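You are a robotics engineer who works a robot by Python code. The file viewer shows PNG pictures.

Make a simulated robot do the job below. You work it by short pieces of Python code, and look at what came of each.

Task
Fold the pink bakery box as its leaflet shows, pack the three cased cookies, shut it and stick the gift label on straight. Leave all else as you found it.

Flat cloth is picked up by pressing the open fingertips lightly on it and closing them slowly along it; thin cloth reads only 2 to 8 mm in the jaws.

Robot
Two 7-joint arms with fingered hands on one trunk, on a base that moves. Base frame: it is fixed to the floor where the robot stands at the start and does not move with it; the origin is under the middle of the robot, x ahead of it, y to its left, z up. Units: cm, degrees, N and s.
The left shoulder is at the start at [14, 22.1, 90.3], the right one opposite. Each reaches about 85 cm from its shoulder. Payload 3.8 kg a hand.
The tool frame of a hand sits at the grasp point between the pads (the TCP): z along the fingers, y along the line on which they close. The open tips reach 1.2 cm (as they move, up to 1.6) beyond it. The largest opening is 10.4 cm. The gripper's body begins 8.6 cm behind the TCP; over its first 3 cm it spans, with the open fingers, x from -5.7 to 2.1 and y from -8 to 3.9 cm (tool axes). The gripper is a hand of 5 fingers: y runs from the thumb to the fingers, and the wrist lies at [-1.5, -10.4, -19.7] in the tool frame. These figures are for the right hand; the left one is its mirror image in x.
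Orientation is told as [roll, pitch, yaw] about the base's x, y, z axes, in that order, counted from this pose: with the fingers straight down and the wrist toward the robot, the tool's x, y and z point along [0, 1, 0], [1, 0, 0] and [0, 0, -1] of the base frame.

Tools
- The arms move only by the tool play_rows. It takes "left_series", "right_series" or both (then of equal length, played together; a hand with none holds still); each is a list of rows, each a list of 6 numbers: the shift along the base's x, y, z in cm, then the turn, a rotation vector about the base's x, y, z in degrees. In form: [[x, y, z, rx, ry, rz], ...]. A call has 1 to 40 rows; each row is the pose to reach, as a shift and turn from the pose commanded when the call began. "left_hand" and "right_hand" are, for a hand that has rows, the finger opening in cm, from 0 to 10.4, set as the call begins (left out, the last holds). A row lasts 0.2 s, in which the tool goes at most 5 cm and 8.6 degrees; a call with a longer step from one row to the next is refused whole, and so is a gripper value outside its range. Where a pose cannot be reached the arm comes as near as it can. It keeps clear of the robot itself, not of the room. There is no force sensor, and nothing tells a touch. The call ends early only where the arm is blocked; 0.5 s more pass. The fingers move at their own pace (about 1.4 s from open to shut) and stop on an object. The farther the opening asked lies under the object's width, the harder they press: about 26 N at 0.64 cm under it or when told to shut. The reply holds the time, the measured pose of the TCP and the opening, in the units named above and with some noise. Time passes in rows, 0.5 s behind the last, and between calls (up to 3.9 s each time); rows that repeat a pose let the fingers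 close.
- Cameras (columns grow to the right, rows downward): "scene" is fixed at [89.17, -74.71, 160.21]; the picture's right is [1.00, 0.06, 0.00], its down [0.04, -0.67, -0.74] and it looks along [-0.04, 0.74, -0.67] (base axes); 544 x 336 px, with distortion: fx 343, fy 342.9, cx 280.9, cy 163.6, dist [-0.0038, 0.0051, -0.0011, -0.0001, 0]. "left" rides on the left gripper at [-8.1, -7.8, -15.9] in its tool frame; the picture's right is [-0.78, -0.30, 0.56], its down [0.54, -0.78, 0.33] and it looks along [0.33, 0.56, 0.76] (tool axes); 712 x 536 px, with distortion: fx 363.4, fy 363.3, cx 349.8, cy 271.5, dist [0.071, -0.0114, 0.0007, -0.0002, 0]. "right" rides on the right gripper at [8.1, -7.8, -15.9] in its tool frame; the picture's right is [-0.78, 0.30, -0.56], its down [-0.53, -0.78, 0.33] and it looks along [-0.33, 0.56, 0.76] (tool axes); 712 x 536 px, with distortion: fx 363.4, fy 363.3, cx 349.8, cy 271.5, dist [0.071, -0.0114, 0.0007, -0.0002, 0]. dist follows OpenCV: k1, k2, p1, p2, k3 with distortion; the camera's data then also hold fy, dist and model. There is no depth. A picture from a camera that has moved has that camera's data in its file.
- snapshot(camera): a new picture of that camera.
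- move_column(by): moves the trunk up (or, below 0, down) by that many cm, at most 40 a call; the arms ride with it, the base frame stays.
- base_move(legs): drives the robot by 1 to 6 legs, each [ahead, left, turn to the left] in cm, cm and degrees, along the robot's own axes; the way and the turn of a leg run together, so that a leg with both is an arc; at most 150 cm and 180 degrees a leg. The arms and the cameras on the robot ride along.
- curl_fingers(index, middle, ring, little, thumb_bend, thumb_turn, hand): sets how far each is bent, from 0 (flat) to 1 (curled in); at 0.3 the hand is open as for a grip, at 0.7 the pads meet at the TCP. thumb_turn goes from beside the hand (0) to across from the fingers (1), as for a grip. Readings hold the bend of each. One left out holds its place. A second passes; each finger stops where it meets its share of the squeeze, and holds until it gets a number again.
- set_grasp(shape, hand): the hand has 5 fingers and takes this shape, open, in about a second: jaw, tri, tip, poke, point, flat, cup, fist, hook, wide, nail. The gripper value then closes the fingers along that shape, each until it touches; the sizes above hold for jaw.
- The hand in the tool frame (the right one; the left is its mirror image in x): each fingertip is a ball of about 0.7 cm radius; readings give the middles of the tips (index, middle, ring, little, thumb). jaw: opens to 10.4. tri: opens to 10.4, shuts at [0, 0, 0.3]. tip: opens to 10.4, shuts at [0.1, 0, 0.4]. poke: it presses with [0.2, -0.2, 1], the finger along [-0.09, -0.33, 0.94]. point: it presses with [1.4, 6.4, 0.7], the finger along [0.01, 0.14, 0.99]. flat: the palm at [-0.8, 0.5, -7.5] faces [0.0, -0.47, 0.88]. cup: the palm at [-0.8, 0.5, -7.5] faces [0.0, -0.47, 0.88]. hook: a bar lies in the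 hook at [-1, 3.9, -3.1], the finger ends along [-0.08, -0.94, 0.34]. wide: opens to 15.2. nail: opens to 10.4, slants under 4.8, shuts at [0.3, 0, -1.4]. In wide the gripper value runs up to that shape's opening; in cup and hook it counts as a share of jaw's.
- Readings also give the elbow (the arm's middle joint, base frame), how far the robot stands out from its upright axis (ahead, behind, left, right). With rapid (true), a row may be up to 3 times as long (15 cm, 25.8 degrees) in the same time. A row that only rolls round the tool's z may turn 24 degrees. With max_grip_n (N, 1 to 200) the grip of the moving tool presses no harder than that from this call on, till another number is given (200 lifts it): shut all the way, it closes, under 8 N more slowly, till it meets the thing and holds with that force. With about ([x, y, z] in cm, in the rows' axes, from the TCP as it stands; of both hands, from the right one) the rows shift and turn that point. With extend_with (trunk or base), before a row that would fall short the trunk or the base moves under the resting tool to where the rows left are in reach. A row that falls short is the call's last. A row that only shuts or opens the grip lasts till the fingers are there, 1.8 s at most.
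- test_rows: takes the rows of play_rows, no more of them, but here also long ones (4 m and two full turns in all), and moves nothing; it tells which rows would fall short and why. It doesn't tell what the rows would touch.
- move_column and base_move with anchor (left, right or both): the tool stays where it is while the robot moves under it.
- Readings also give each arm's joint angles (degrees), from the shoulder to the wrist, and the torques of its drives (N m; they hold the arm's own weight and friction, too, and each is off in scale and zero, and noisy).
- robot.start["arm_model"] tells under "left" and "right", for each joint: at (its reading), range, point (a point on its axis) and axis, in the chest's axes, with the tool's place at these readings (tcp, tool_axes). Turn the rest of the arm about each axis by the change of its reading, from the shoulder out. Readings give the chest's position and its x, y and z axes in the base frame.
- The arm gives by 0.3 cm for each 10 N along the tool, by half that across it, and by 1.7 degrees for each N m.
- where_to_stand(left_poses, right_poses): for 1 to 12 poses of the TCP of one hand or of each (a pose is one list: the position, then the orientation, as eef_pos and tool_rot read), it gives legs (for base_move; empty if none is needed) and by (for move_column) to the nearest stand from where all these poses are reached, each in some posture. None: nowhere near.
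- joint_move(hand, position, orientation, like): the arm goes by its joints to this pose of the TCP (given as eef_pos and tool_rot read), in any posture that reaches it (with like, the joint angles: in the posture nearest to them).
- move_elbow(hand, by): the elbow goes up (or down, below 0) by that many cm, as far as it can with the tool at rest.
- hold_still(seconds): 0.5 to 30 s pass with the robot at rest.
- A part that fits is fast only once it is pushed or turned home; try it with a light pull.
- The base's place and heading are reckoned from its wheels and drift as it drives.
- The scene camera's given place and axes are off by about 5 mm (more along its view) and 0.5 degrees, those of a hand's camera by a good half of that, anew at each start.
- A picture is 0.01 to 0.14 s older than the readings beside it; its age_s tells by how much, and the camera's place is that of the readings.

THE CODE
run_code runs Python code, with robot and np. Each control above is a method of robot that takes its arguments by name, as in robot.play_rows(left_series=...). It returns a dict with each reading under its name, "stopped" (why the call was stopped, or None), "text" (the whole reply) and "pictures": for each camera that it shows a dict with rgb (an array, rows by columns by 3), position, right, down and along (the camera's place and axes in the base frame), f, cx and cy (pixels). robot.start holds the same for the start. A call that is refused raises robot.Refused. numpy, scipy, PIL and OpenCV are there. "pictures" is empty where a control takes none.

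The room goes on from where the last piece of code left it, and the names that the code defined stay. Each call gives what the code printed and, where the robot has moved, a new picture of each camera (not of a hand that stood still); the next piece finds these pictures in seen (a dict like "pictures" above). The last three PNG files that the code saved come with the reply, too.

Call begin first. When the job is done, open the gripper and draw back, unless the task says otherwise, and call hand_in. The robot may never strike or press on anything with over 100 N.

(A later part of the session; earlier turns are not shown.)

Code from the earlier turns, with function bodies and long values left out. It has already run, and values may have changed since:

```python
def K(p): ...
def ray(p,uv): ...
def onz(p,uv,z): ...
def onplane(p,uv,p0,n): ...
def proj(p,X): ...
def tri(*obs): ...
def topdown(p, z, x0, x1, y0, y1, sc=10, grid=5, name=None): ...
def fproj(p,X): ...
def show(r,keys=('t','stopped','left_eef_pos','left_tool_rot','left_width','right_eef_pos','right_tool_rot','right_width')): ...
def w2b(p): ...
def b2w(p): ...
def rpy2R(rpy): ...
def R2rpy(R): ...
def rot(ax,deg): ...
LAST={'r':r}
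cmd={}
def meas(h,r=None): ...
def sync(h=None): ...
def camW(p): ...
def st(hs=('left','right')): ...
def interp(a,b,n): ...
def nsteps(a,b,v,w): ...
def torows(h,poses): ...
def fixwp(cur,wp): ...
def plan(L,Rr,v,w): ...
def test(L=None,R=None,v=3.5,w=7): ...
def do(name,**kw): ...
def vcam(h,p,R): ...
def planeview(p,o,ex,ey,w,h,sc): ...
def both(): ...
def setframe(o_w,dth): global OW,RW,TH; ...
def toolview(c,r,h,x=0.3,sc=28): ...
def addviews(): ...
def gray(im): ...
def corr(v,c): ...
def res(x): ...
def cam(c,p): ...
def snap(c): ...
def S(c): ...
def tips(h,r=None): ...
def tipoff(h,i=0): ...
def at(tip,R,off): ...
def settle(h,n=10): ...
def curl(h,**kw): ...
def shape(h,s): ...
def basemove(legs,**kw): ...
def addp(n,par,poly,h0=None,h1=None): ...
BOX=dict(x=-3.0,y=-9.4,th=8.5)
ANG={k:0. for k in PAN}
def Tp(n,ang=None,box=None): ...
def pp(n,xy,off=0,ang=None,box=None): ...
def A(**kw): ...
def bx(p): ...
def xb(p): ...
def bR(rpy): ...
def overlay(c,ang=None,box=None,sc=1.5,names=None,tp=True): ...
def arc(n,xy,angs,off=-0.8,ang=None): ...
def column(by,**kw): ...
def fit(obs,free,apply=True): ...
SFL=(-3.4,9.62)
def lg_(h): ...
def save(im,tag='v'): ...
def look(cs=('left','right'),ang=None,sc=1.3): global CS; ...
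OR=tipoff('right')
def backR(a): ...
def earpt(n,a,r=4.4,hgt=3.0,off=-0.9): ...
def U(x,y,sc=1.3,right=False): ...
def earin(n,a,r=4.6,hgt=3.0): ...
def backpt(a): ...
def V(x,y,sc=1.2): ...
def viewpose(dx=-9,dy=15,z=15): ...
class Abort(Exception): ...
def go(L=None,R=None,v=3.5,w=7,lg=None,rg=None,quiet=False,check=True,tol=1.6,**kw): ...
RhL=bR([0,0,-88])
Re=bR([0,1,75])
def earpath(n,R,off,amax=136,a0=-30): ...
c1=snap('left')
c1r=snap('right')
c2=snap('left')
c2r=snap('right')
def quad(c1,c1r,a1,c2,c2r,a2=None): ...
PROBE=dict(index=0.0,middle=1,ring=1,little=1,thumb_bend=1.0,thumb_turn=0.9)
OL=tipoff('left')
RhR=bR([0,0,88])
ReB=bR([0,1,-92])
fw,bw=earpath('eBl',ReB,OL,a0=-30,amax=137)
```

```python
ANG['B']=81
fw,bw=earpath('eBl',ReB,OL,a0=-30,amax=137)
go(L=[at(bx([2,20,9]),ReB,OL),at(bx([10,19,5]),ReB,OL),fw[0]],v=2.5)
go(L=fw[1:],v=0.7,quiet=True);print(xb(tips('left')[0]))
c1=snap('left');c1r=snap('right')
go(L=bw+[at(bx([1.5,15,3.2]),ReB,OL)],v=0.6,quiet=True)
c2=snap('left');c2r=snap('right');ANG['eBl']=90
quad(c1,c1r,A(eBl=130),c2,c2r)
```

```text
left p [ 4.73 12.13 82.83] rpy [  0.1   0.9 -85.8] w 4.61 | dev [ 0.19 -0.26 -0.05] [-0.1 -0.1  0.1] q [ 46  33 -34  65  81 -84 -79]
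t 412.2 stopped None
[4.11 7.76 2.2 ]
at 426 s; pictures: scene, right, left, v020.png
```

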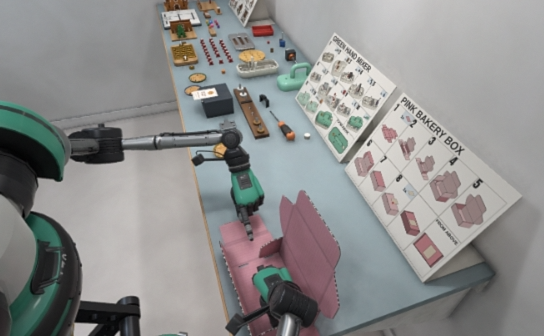

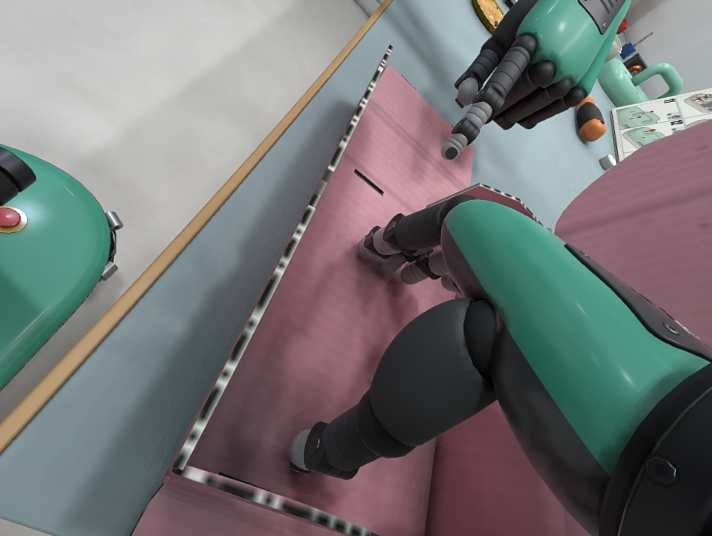

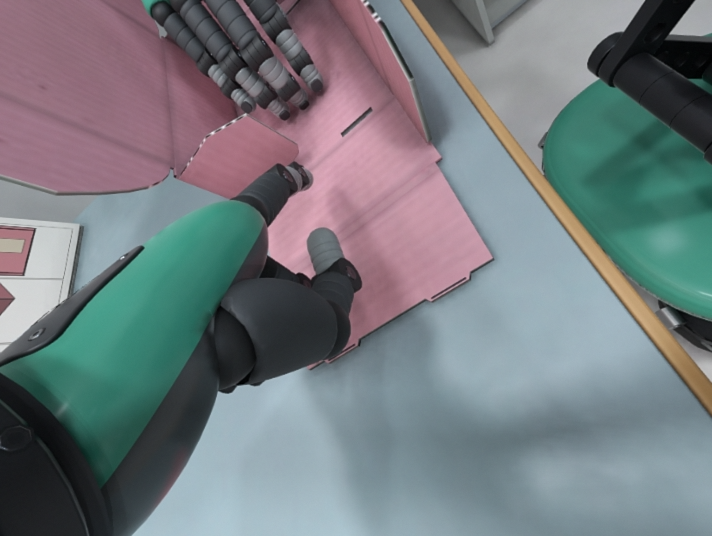

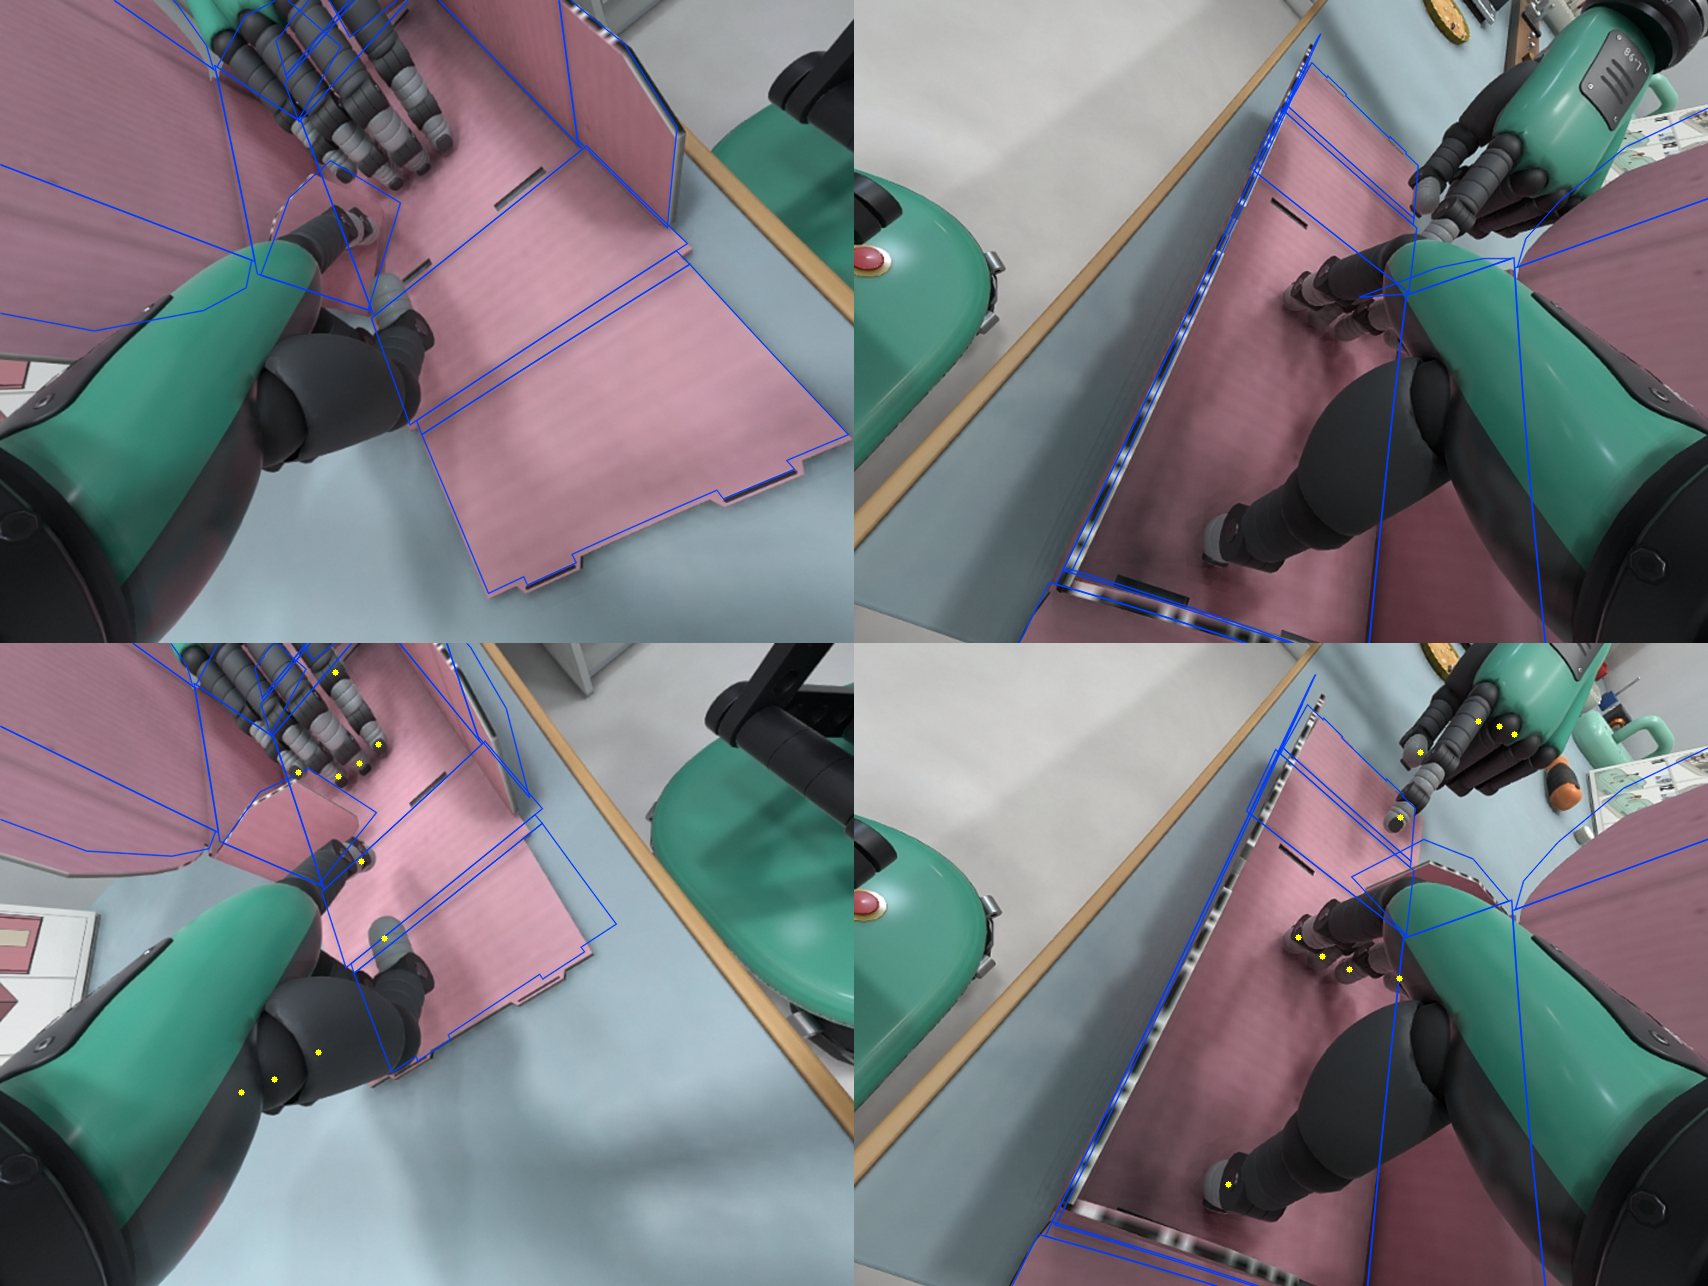

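```python
cl,cr=S('left'),S('right')
fit([(cl,'base',SFL,(356,122)),(cr,'base',SFL,(369,182)),(cl,'Il',(-5.8,23.7),(493,259)),(cl,'Sl',(-6.5,16.7),(441,157)),(cl,'eFl',(-11.15,15.9),(411,83)),(cr,'eFl',(-11.15,15.9),(391,47)),(cr,'F',(-12.85,-9.9),(180,470)),
   (cl,'eBl',(11.15,15.9),(247,113)),(cl,'eBl',(6.6,15.9),(299,152)),(cl,'B',(12.85,9.9),(173,176))],['x','y','th','F','B','eBl'])
ReF=bR([0,1,-75])
fw,bw=earpath('eFl',ReF,OL,a0=-30,amax=138)
go(L=[at(bx([1,19,5]),ReB,OL),at(bx([-9.5,19,5]),ReF,OL),fw[0]],v=2.5)
go(L=fw[1:],v=0.7,quiet=True);print(xb(tips('left')[0]))
c1=snap('left');c1r=snap('right')
go(L=bw+[at(bx([-2,15,3.2]),ReF,OL)],v=0.6,quiet=True)
c2=snap('left');c2r=snap('right');ANG['eFl']=90
quad(c1,c1r,A(eFl=130),c2,c2r)
```

```text
{'x': -3.6, 'y': -11.3, 'th': 4.5, 'F': 76.5, 'B': 80.3, 'eBl': 91.0} res [-2. -0.  2. -2. -4. -4. -5. -2. -4. -8.  2. -5.  2. -4. -2.  2.  3. -3.  0. -2.]
left p [-16.65  10.32  82.38] rpy [ -0.1   1.  -70.7] w 4.61 | dev [ 0.01 -0.3  -0.22] [-0.   0.1 -0.2] q [ -8  69 -15 124  83 -53 -47]
t 431.3 stopped None
[-2.87  7.27  3.07]
at 442 s; pictures: scene, right, left, v021.png
```

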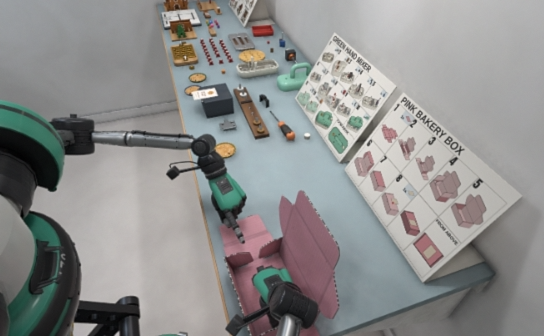

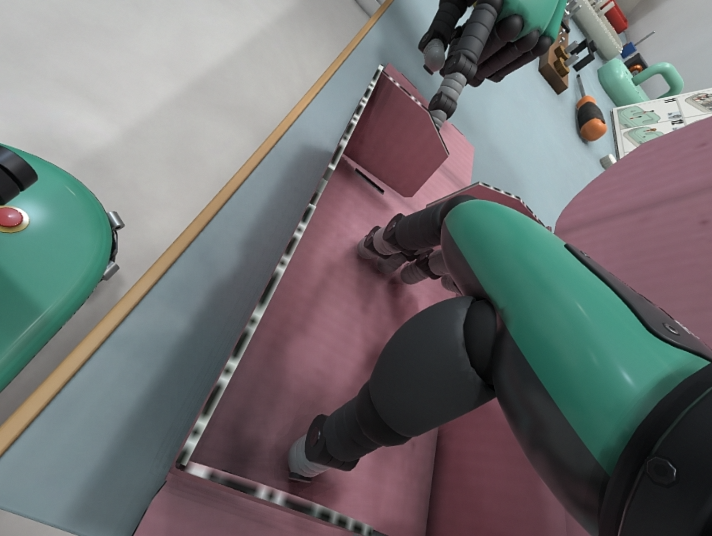

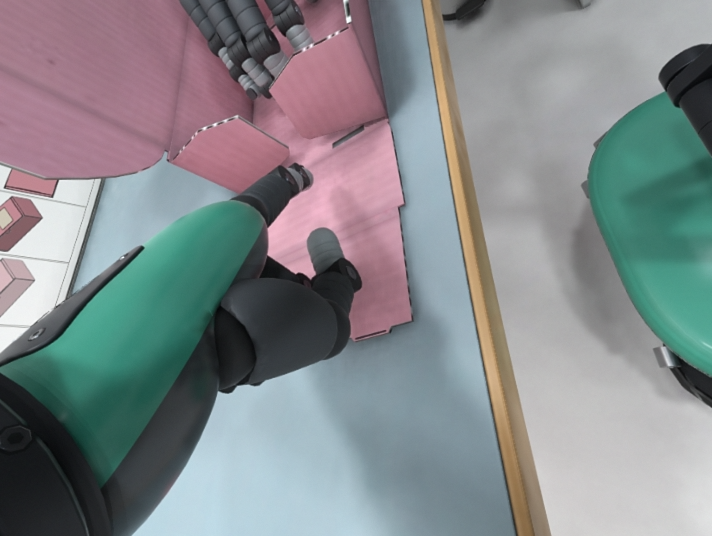

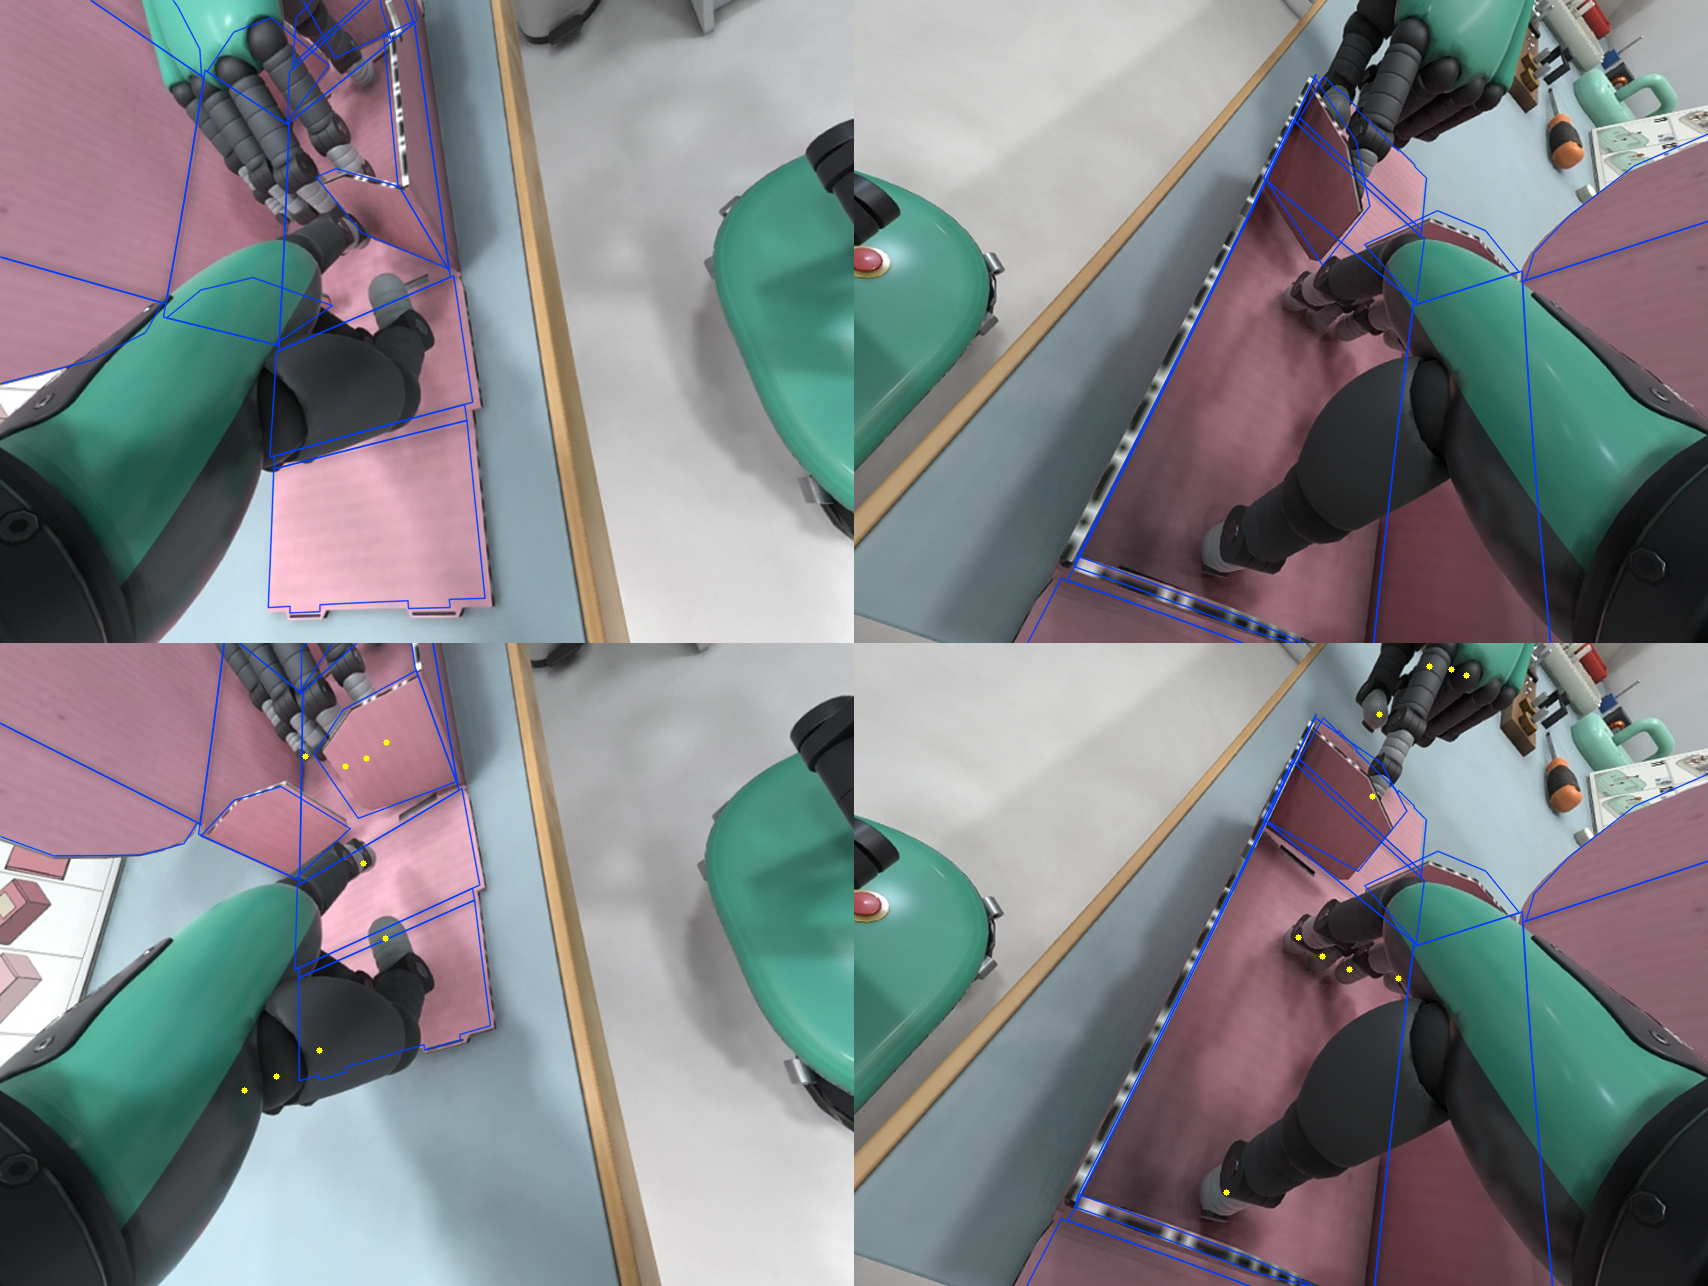

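```python
BOX.update(x=-3.7,y=-11.15,th=4.7)
Rf=bR([0,0,-45])
def wallpt(n,a,y,hgt=5.2,off=-0.95):
    sx=-1 if n=='F' else 1
    return pp(n,(sx*(6.3+hgt),y),off,A(**{n:a}))
go(L=[at(bx([-6,16,5]),ReF,OL),at(bx([-10.5,13,5]),Rf,OL),at(wallpt('F',62,6.5),Rf,OL)],v=2)
go(L=[at(wallpt('F',a,6.5),Rf,OL) for a in (75,88,99)],v=0.5,quiet=True);lg_('left')
c1r=snap('right');c1=snap('left')
go(L=[at(wallpt('F',a,6.5)+[0,0,-0.1],Rf,OL) for a in (88,75,62)],v=0.5,quiet=True)
c2r=snap('right');c2=snap('left');ANG['F']=88
quad(c1,c1r,A(F=93),c2,c2r)
```

```text
Traceback (most recent call last):
  File "code69", line 7, in <module>
    go(L=[at(bx([-6,16,5]),ReF,OL),at(bx([-10.5,13,5]),Rf,OL),at(wallpt('F',62,6.5),Rf,OL)],v=2)
    ~~^^^^^^^^^^^^^^^^^^^^^^^^^^^^^^^^^^^^^^^^^^^^^^^^^^^^^^^^^^^^^^^^^^^^^^^^^^^^^^^^^^^^^^^^^^
  File "code63", line 13, in go
    if 'every row is in reach' not in t: raise Abort(t)
                                         ^^^^^^^^^^^^^^
Abort: left hand would fall short: row 9, 10, 11, 12 (row 9: joint 4 at its end (1 is at the shoulder); short by 0.7 cm and 2.0 degrees; another posture of the arm reaches the last pose; with extend_with the robot looks for a place from which the rows are in reach)
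left fingertips at the last pose, as now bent (base frame): [[74.4, -35.1, 86.3], [65.3, -29.8, 89.6], [65.5, -28.4, 90.2], [65.8, -27.2, 90.6], [68.5, -33.5, 87.3]]
at 442 s; pictures: scene
```

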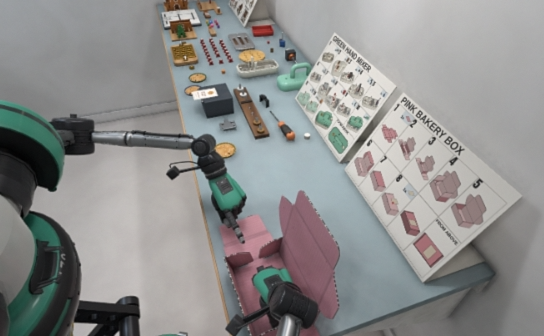

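```python
Rf=bR([0,0,-66])
go(L=[at(bx([-6,16,5]),ReF,OL),at(bx([-10.2,13,5]),Rf,OL),at(wallpt('F',62,7.5),Rf,OL)],v=2)
go(L=[at(wallpt('F',a,7.5),Rf,OL) for a in (75,88,99)],v=0.5,quiet=True);lg_('left')
c1r=snap('right');c1=snap('left')
go(L=[at(wallpt('F',a,7.5)+[0,0,-0.1],Rf,OL) for a in (88,75,62)],v=0.5,quiet=True)
c2r=snap('right');c2=snap('left');ANG['F']=88
quad(c1,c1r,A(F=93),c2,c2r)
Rk=bR([0,-8,-98])
wk=[at(bx([-10.2,14,5.5]),Rf,OL),at(bx([-4,19,6]),ReB,OL),at(bx([12,19,5]),Rk,OL),at(bx([11,12,4.8]),Rk,OL),at(wallpt('B',62,8),Rk,OL)]
test(L=wk)
```

```text
left p [-17.31   4.24  83.99] rpy [  0.1   0.  -61. ] w 4.63 | dev [ 0.15 -0.24 -0.08] [ 0.  -0.1  0.3] q [ -5  64 -21 133  63 -52 -21]
t 444.8 stopped None
left [-10.96  -4.48  87.33] [-1.1, 9.59, -2.35] [9.29, 6.66, 7.28, 2.61, -0.12, 1.71, 0.2]
left hand would fall short: row 11 (row 11: the arm is stretched; short by 0.6 cm and 0.0 degrees; another posture of the arm reaches the last pose; with extend_with the robot looks for a place from which the rows are in reach)
left fingertips at the last pose, as now bent (base frame): [[90.8, -25.3, 86.3], [89.5, -14.5, 88.2], [90.8, -13.8, 88.7], [91.9, -13.3, 89.1], [88.6, -19.7, 86.5]]
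at 452 s; pictures: scene, right, left, v022.png
```

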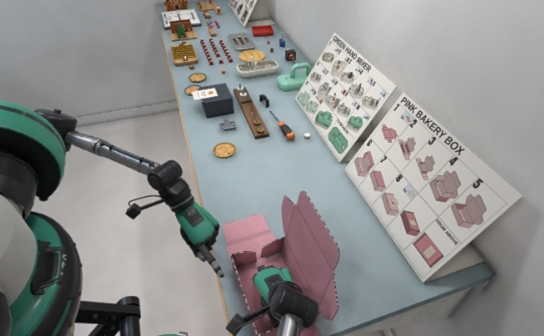

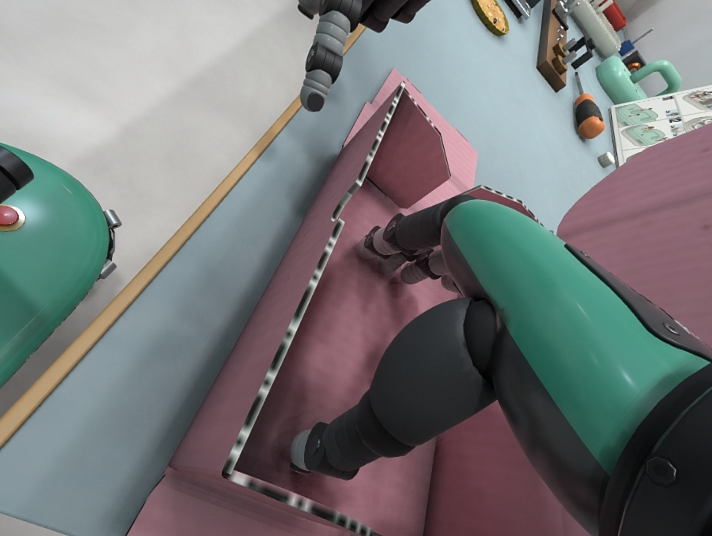

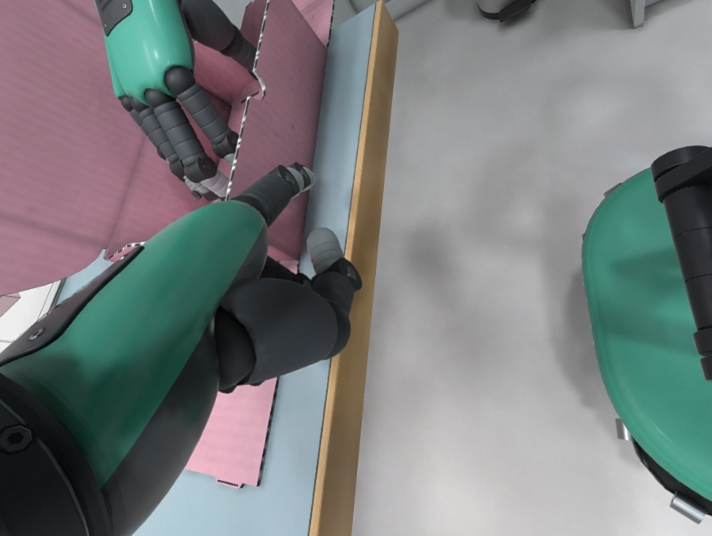

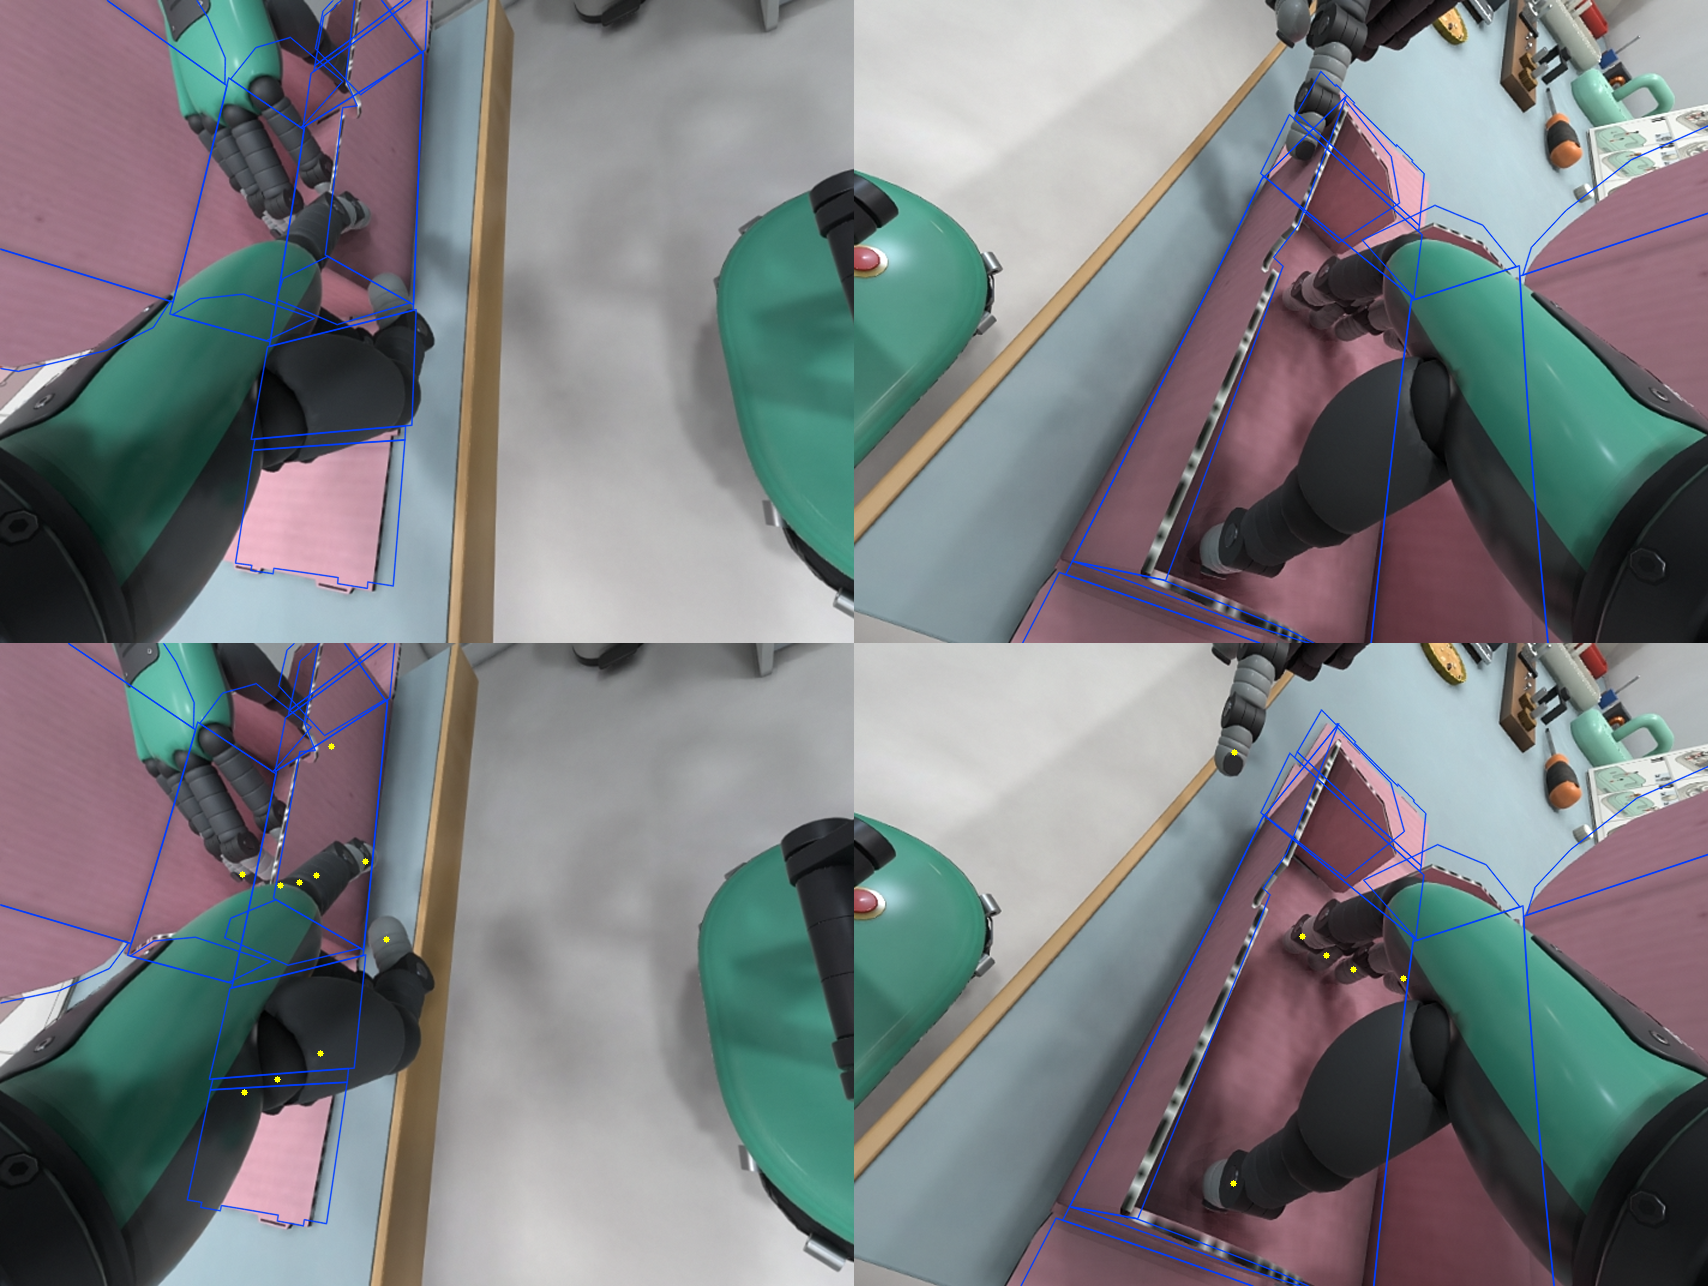

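```python
BOX.update(x=-3.65,y=-11.1,th=3.4);ANG.update(F=87,eFl=95,eBl=86)
Rk=bR([0,-3,-91])
wk=[at(bx([-10.2,14,5.5]),Rf,OL),at(bx([-4,18,6]),ReB,OL),at(bx([10.5,17.5,5]),Rk,OL),at(bx([10.5,12,4.8]),Rk,OL),at(wallpt('B',62,8),Rk,OL)]
go(L=wk,v=2.5)
go(L=[at(wallpt('B',a,8),Rk,OL) for a in (75,88,97)],v=0.5,quiet=True);lg_('left')
c1r=snap('right');c1=snap('left')
go(L=[at(wallpt('B',a,8)+[0,0,-0.1],Rk,OL) for a in (88,75,62)],v=0.5,quiet=True)
c2r=snap('right');c2=snap('left');ANG['B']=89
quad(c1,c1r,A(B=93),c2,c2r)
```

```text
left p [ 6.22  6.73 83.53] rpy [  0.2  -3.2 -87.3] w 4.63 | dev [ 0.04 -0.19 -0.04] [-0.2 -0.2  0.3] q [ 49  27 -34  62  80 -84 -79]
t 459.2 stopped None
left [ 2.88 -2.8  87.55] [-1.04, 9.48, -2.42] [15.47, 1.7, 4.45, 4.81, 1.52, -0.47, -0.19]
at 466 s; pictures: scene, left, v023.png
```

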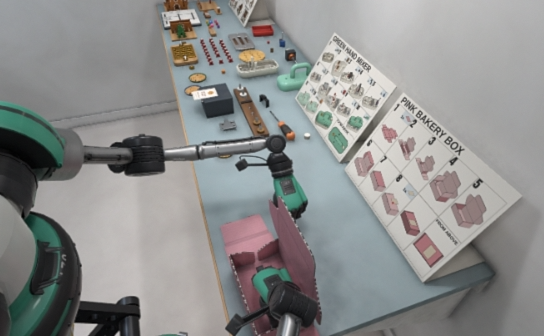

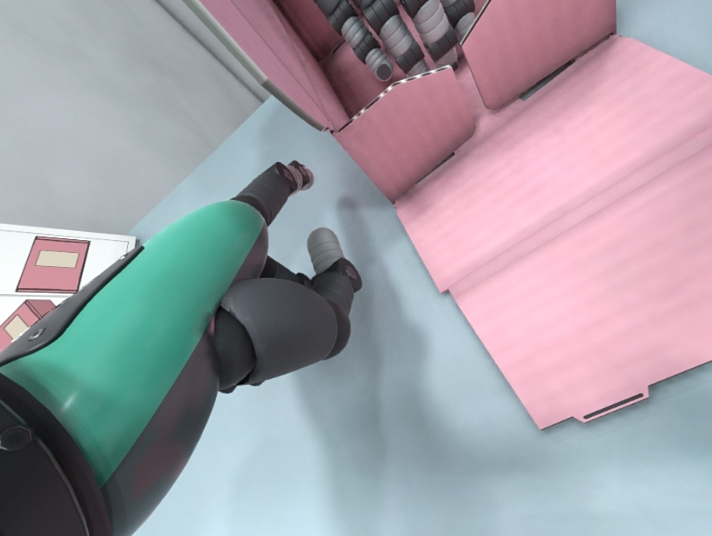

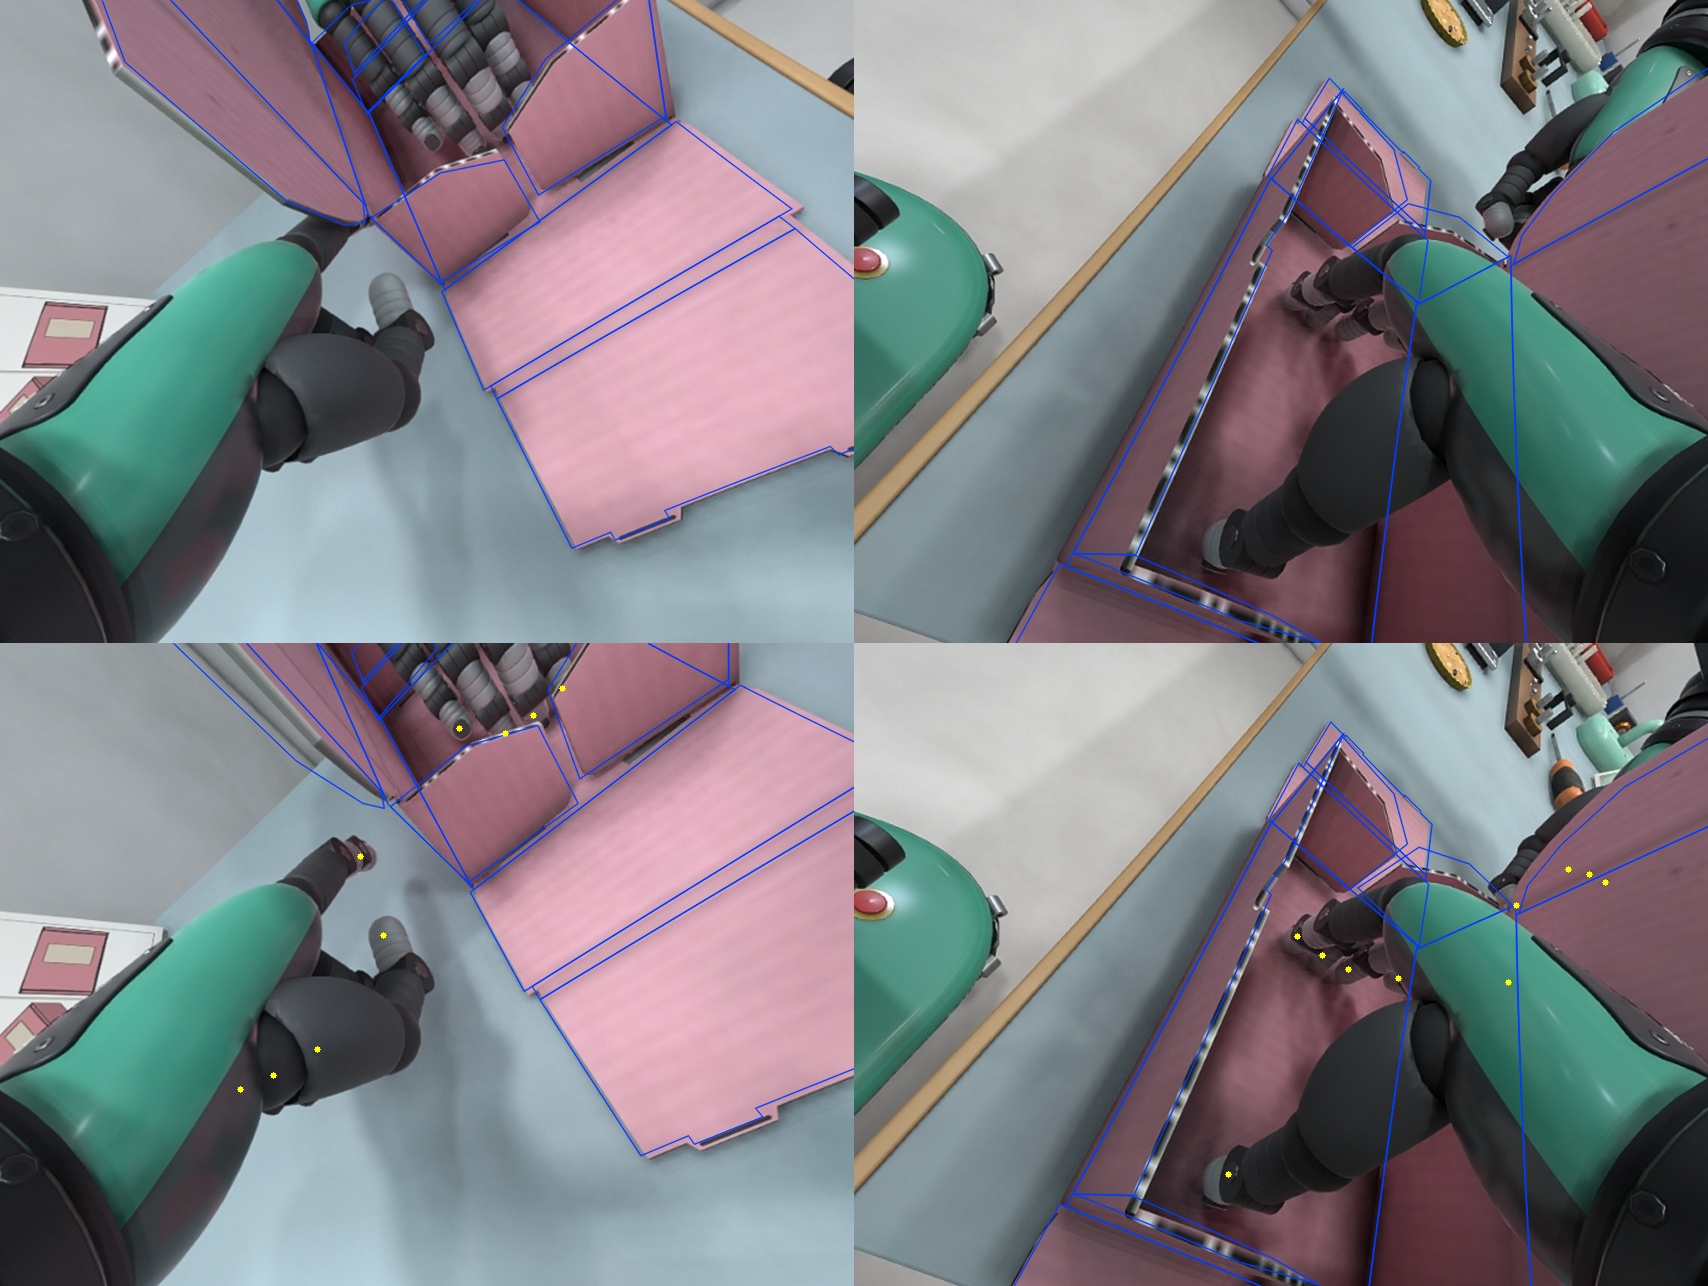

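```python
ANG.update(B=88,L=3)
go(L=[at(bx([10.5,12,5]),Rk,OL),at(bx([10.5,18.5,5]),Rk,OL),at(bx([0,19,9]),ReB,OL),(bx([-2,24,14]),bR([0,0,-88]))],v=2.5)
go(R=[cmd['right'][0]+[0,0,1.5]],v=0.7,quiet=True)
go(R=[bx([-2.2,-2,10.5]),bx([-3.5,-12,15]),bx([-3.5,-24,16])],v=2.5)
do('set_grasp',shape='jaw',hand='left');curl('right',**PROBE);OR=tipoff('right')
go(L=[None],lg=7.0,quiet=True);settle('left');print(LAST['r']['left_fingertips'])
go(L=[cmd['left'][0]+[0,0,6]],R=[cmd['right'][0]+[0,0,6]],quiet=True)
column(-5)
look()
```

```text
left p [-7.03 12.6  96.21] rpy [  0.    0.  -84.3] w 4.6 | dev [ 0.04 -0.14 -0.12] [-0.  -0.   0.3] q [ 31  55 -19 107  94 -89 -56]
t 472.3 stopped None
right p [ -5.63 -35.44  98.48] rpy [-0.2  0.  94.1] w 10.2 | dev [ 0.09 -0.17  0.15] [ 0.  -0.2 -0. ] q [ 59  74 -54 108 114 -76 -63]
t 477.2 stopped None
right [0.0, 1.0, 1.0, 1.0, 1.0, 0.89] [[1.1, 9.68, -2.44], [-0.9, -0.7, -5.85], [-2.45, -0.98, -6.24], [-3.57, -0.95, -6.73], [1.51, 3.64, -3.44]]
[[-0.63, 4.2, 0.38], [1.16, 4.19, 0.38], [2.72, 4.27, -0.05], [4.22, 4.24, -1.31], [0.05, -4.39, 0.3]]
chest [-46.72 -12.87 116.29] [-23.4, 22.2]
at 492 s; pictures: scene, right, left, ov024.png
```

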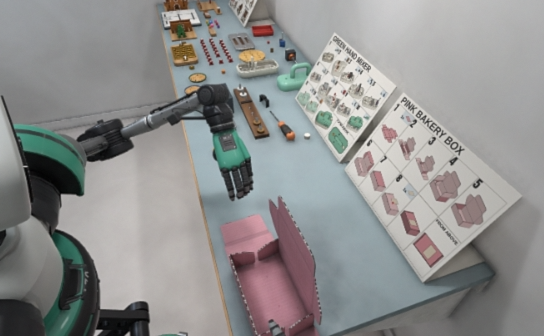

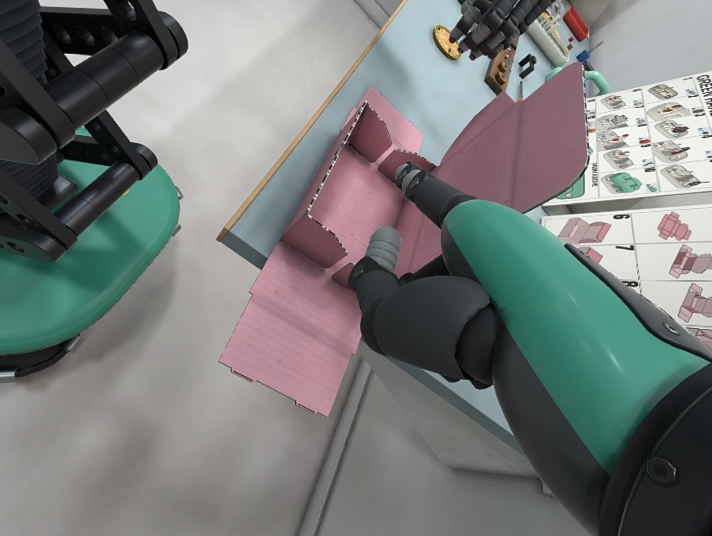

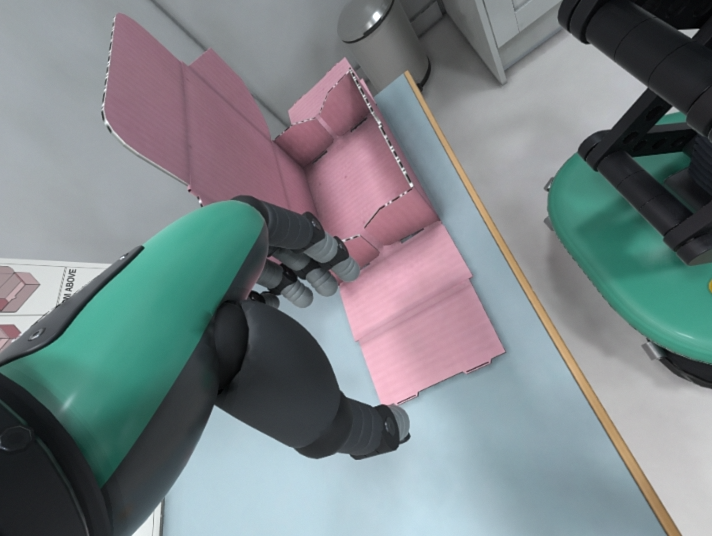

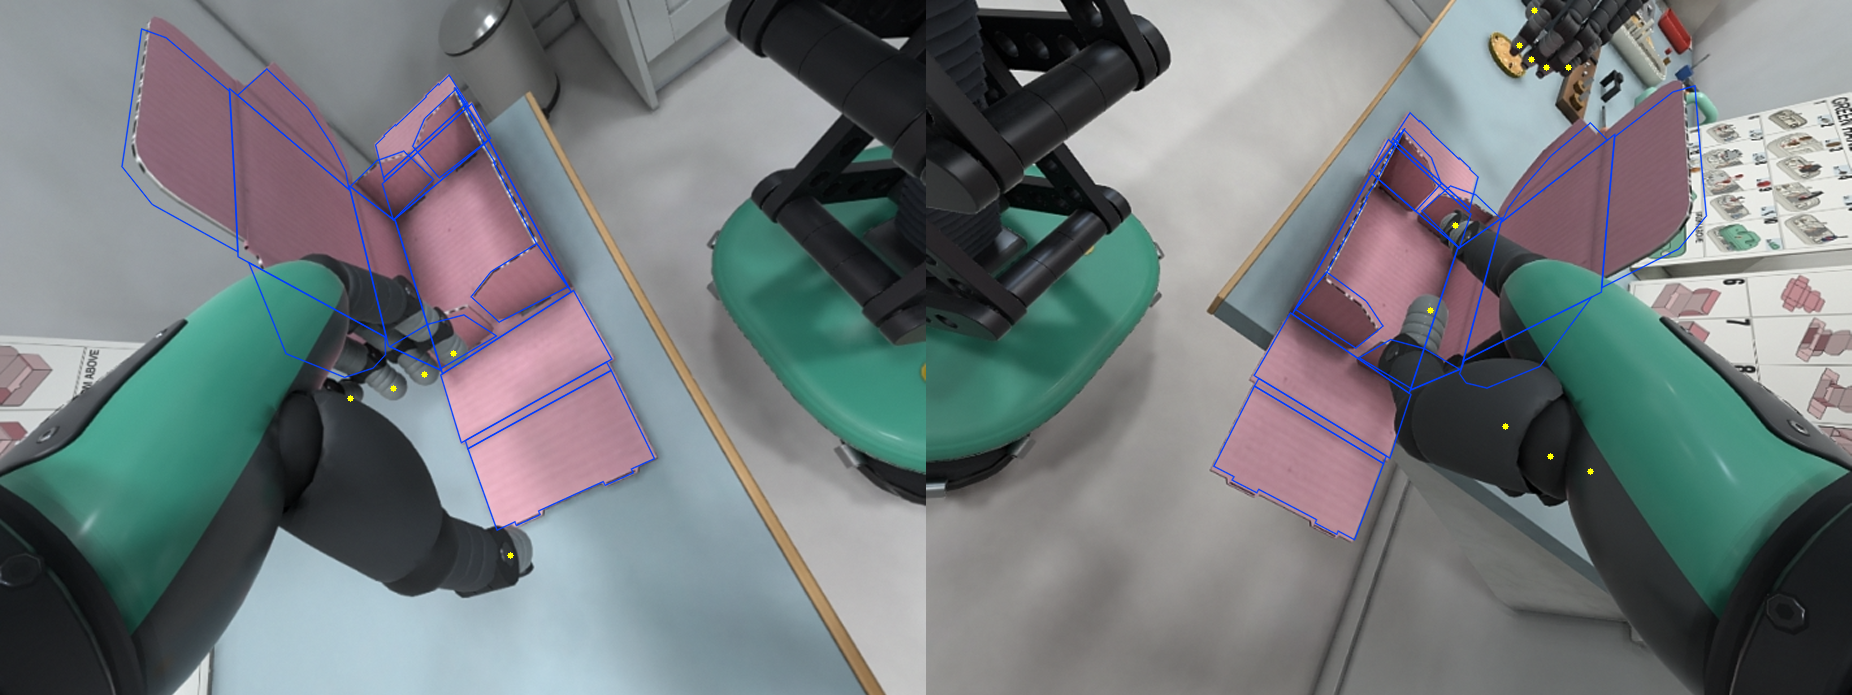

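```python
RhL=bR([0,0,-88])
def press(h,xy,R,zs=(1.0,0.6,0.3)):
    for z in zs:
        r=go(**{'L' if h=='left' else 'R':[(bx([xy[0],xy[1],z]),R)]},v=0.4,quiet=True)
    print('press',meas(h)[0]-cmd[h][0],xb(tips(h)[[0,1,2,4]]).ravel(),r[h+'_joint torques'])
go(L=[(bx([-2.0,3.3,12]),RhL),(bx([-2.0,3.3,2]),RhL)],v=2.5)
press('left',(-2.0,3.3),RhL)
Rd=bR([0,0,55])
go(R=[at(bx([-2,-17,15]),Rd,OR),at(bx([2,-13,14.5]),Rd,OR)],v=2.5)
go(R=[at(bx([9.5,-13,13.8]),Rd,OR)],v=0.6,quiet=True)
c1r=snap('right');c1=snap('left')
go(R=[at(bx([3,-13.5,14.5]),Rd,OR)],v=0.6,quiet=True)
c2r=snap('right');c2=snap('left');ANG.update(B=80,L=0,Dr=5)
quad(c1,c1r,A(B=77,L=-5),c2,c2r)
```

```text
left p [-5.81 -7.86 84.16] rpy [  0.2   0.1 -84.9] w 7.16 | dev [ 0.03  0.06 -0.17] [ 0.1 -0.2 -0.3] q [ 40  32 -43 109  70 -79 -37]
t 495.1 stopped None
press [ 0.13 -0.    0.79] [-2.37 -0.93  0.72 -0.61 -0.68  0.89  0.98 -0.9   1.19 -1.95  7.65  0.73] [5.36, 3.88, 0.7, -0.16, -0.53, -0.51, -0.18]
right p [ -5.09 -32.69  94.72] rpy [-0.3 -0.1 58.5] w 4.59 | dev [-0.08  0.09  0.33] [-0.1 -0.3  0.1] q [ 26  74 -16 126  90 -66 -17]
t 499.9 stopped None
at 506 s; pictures: scene, right, left, v025.png
```

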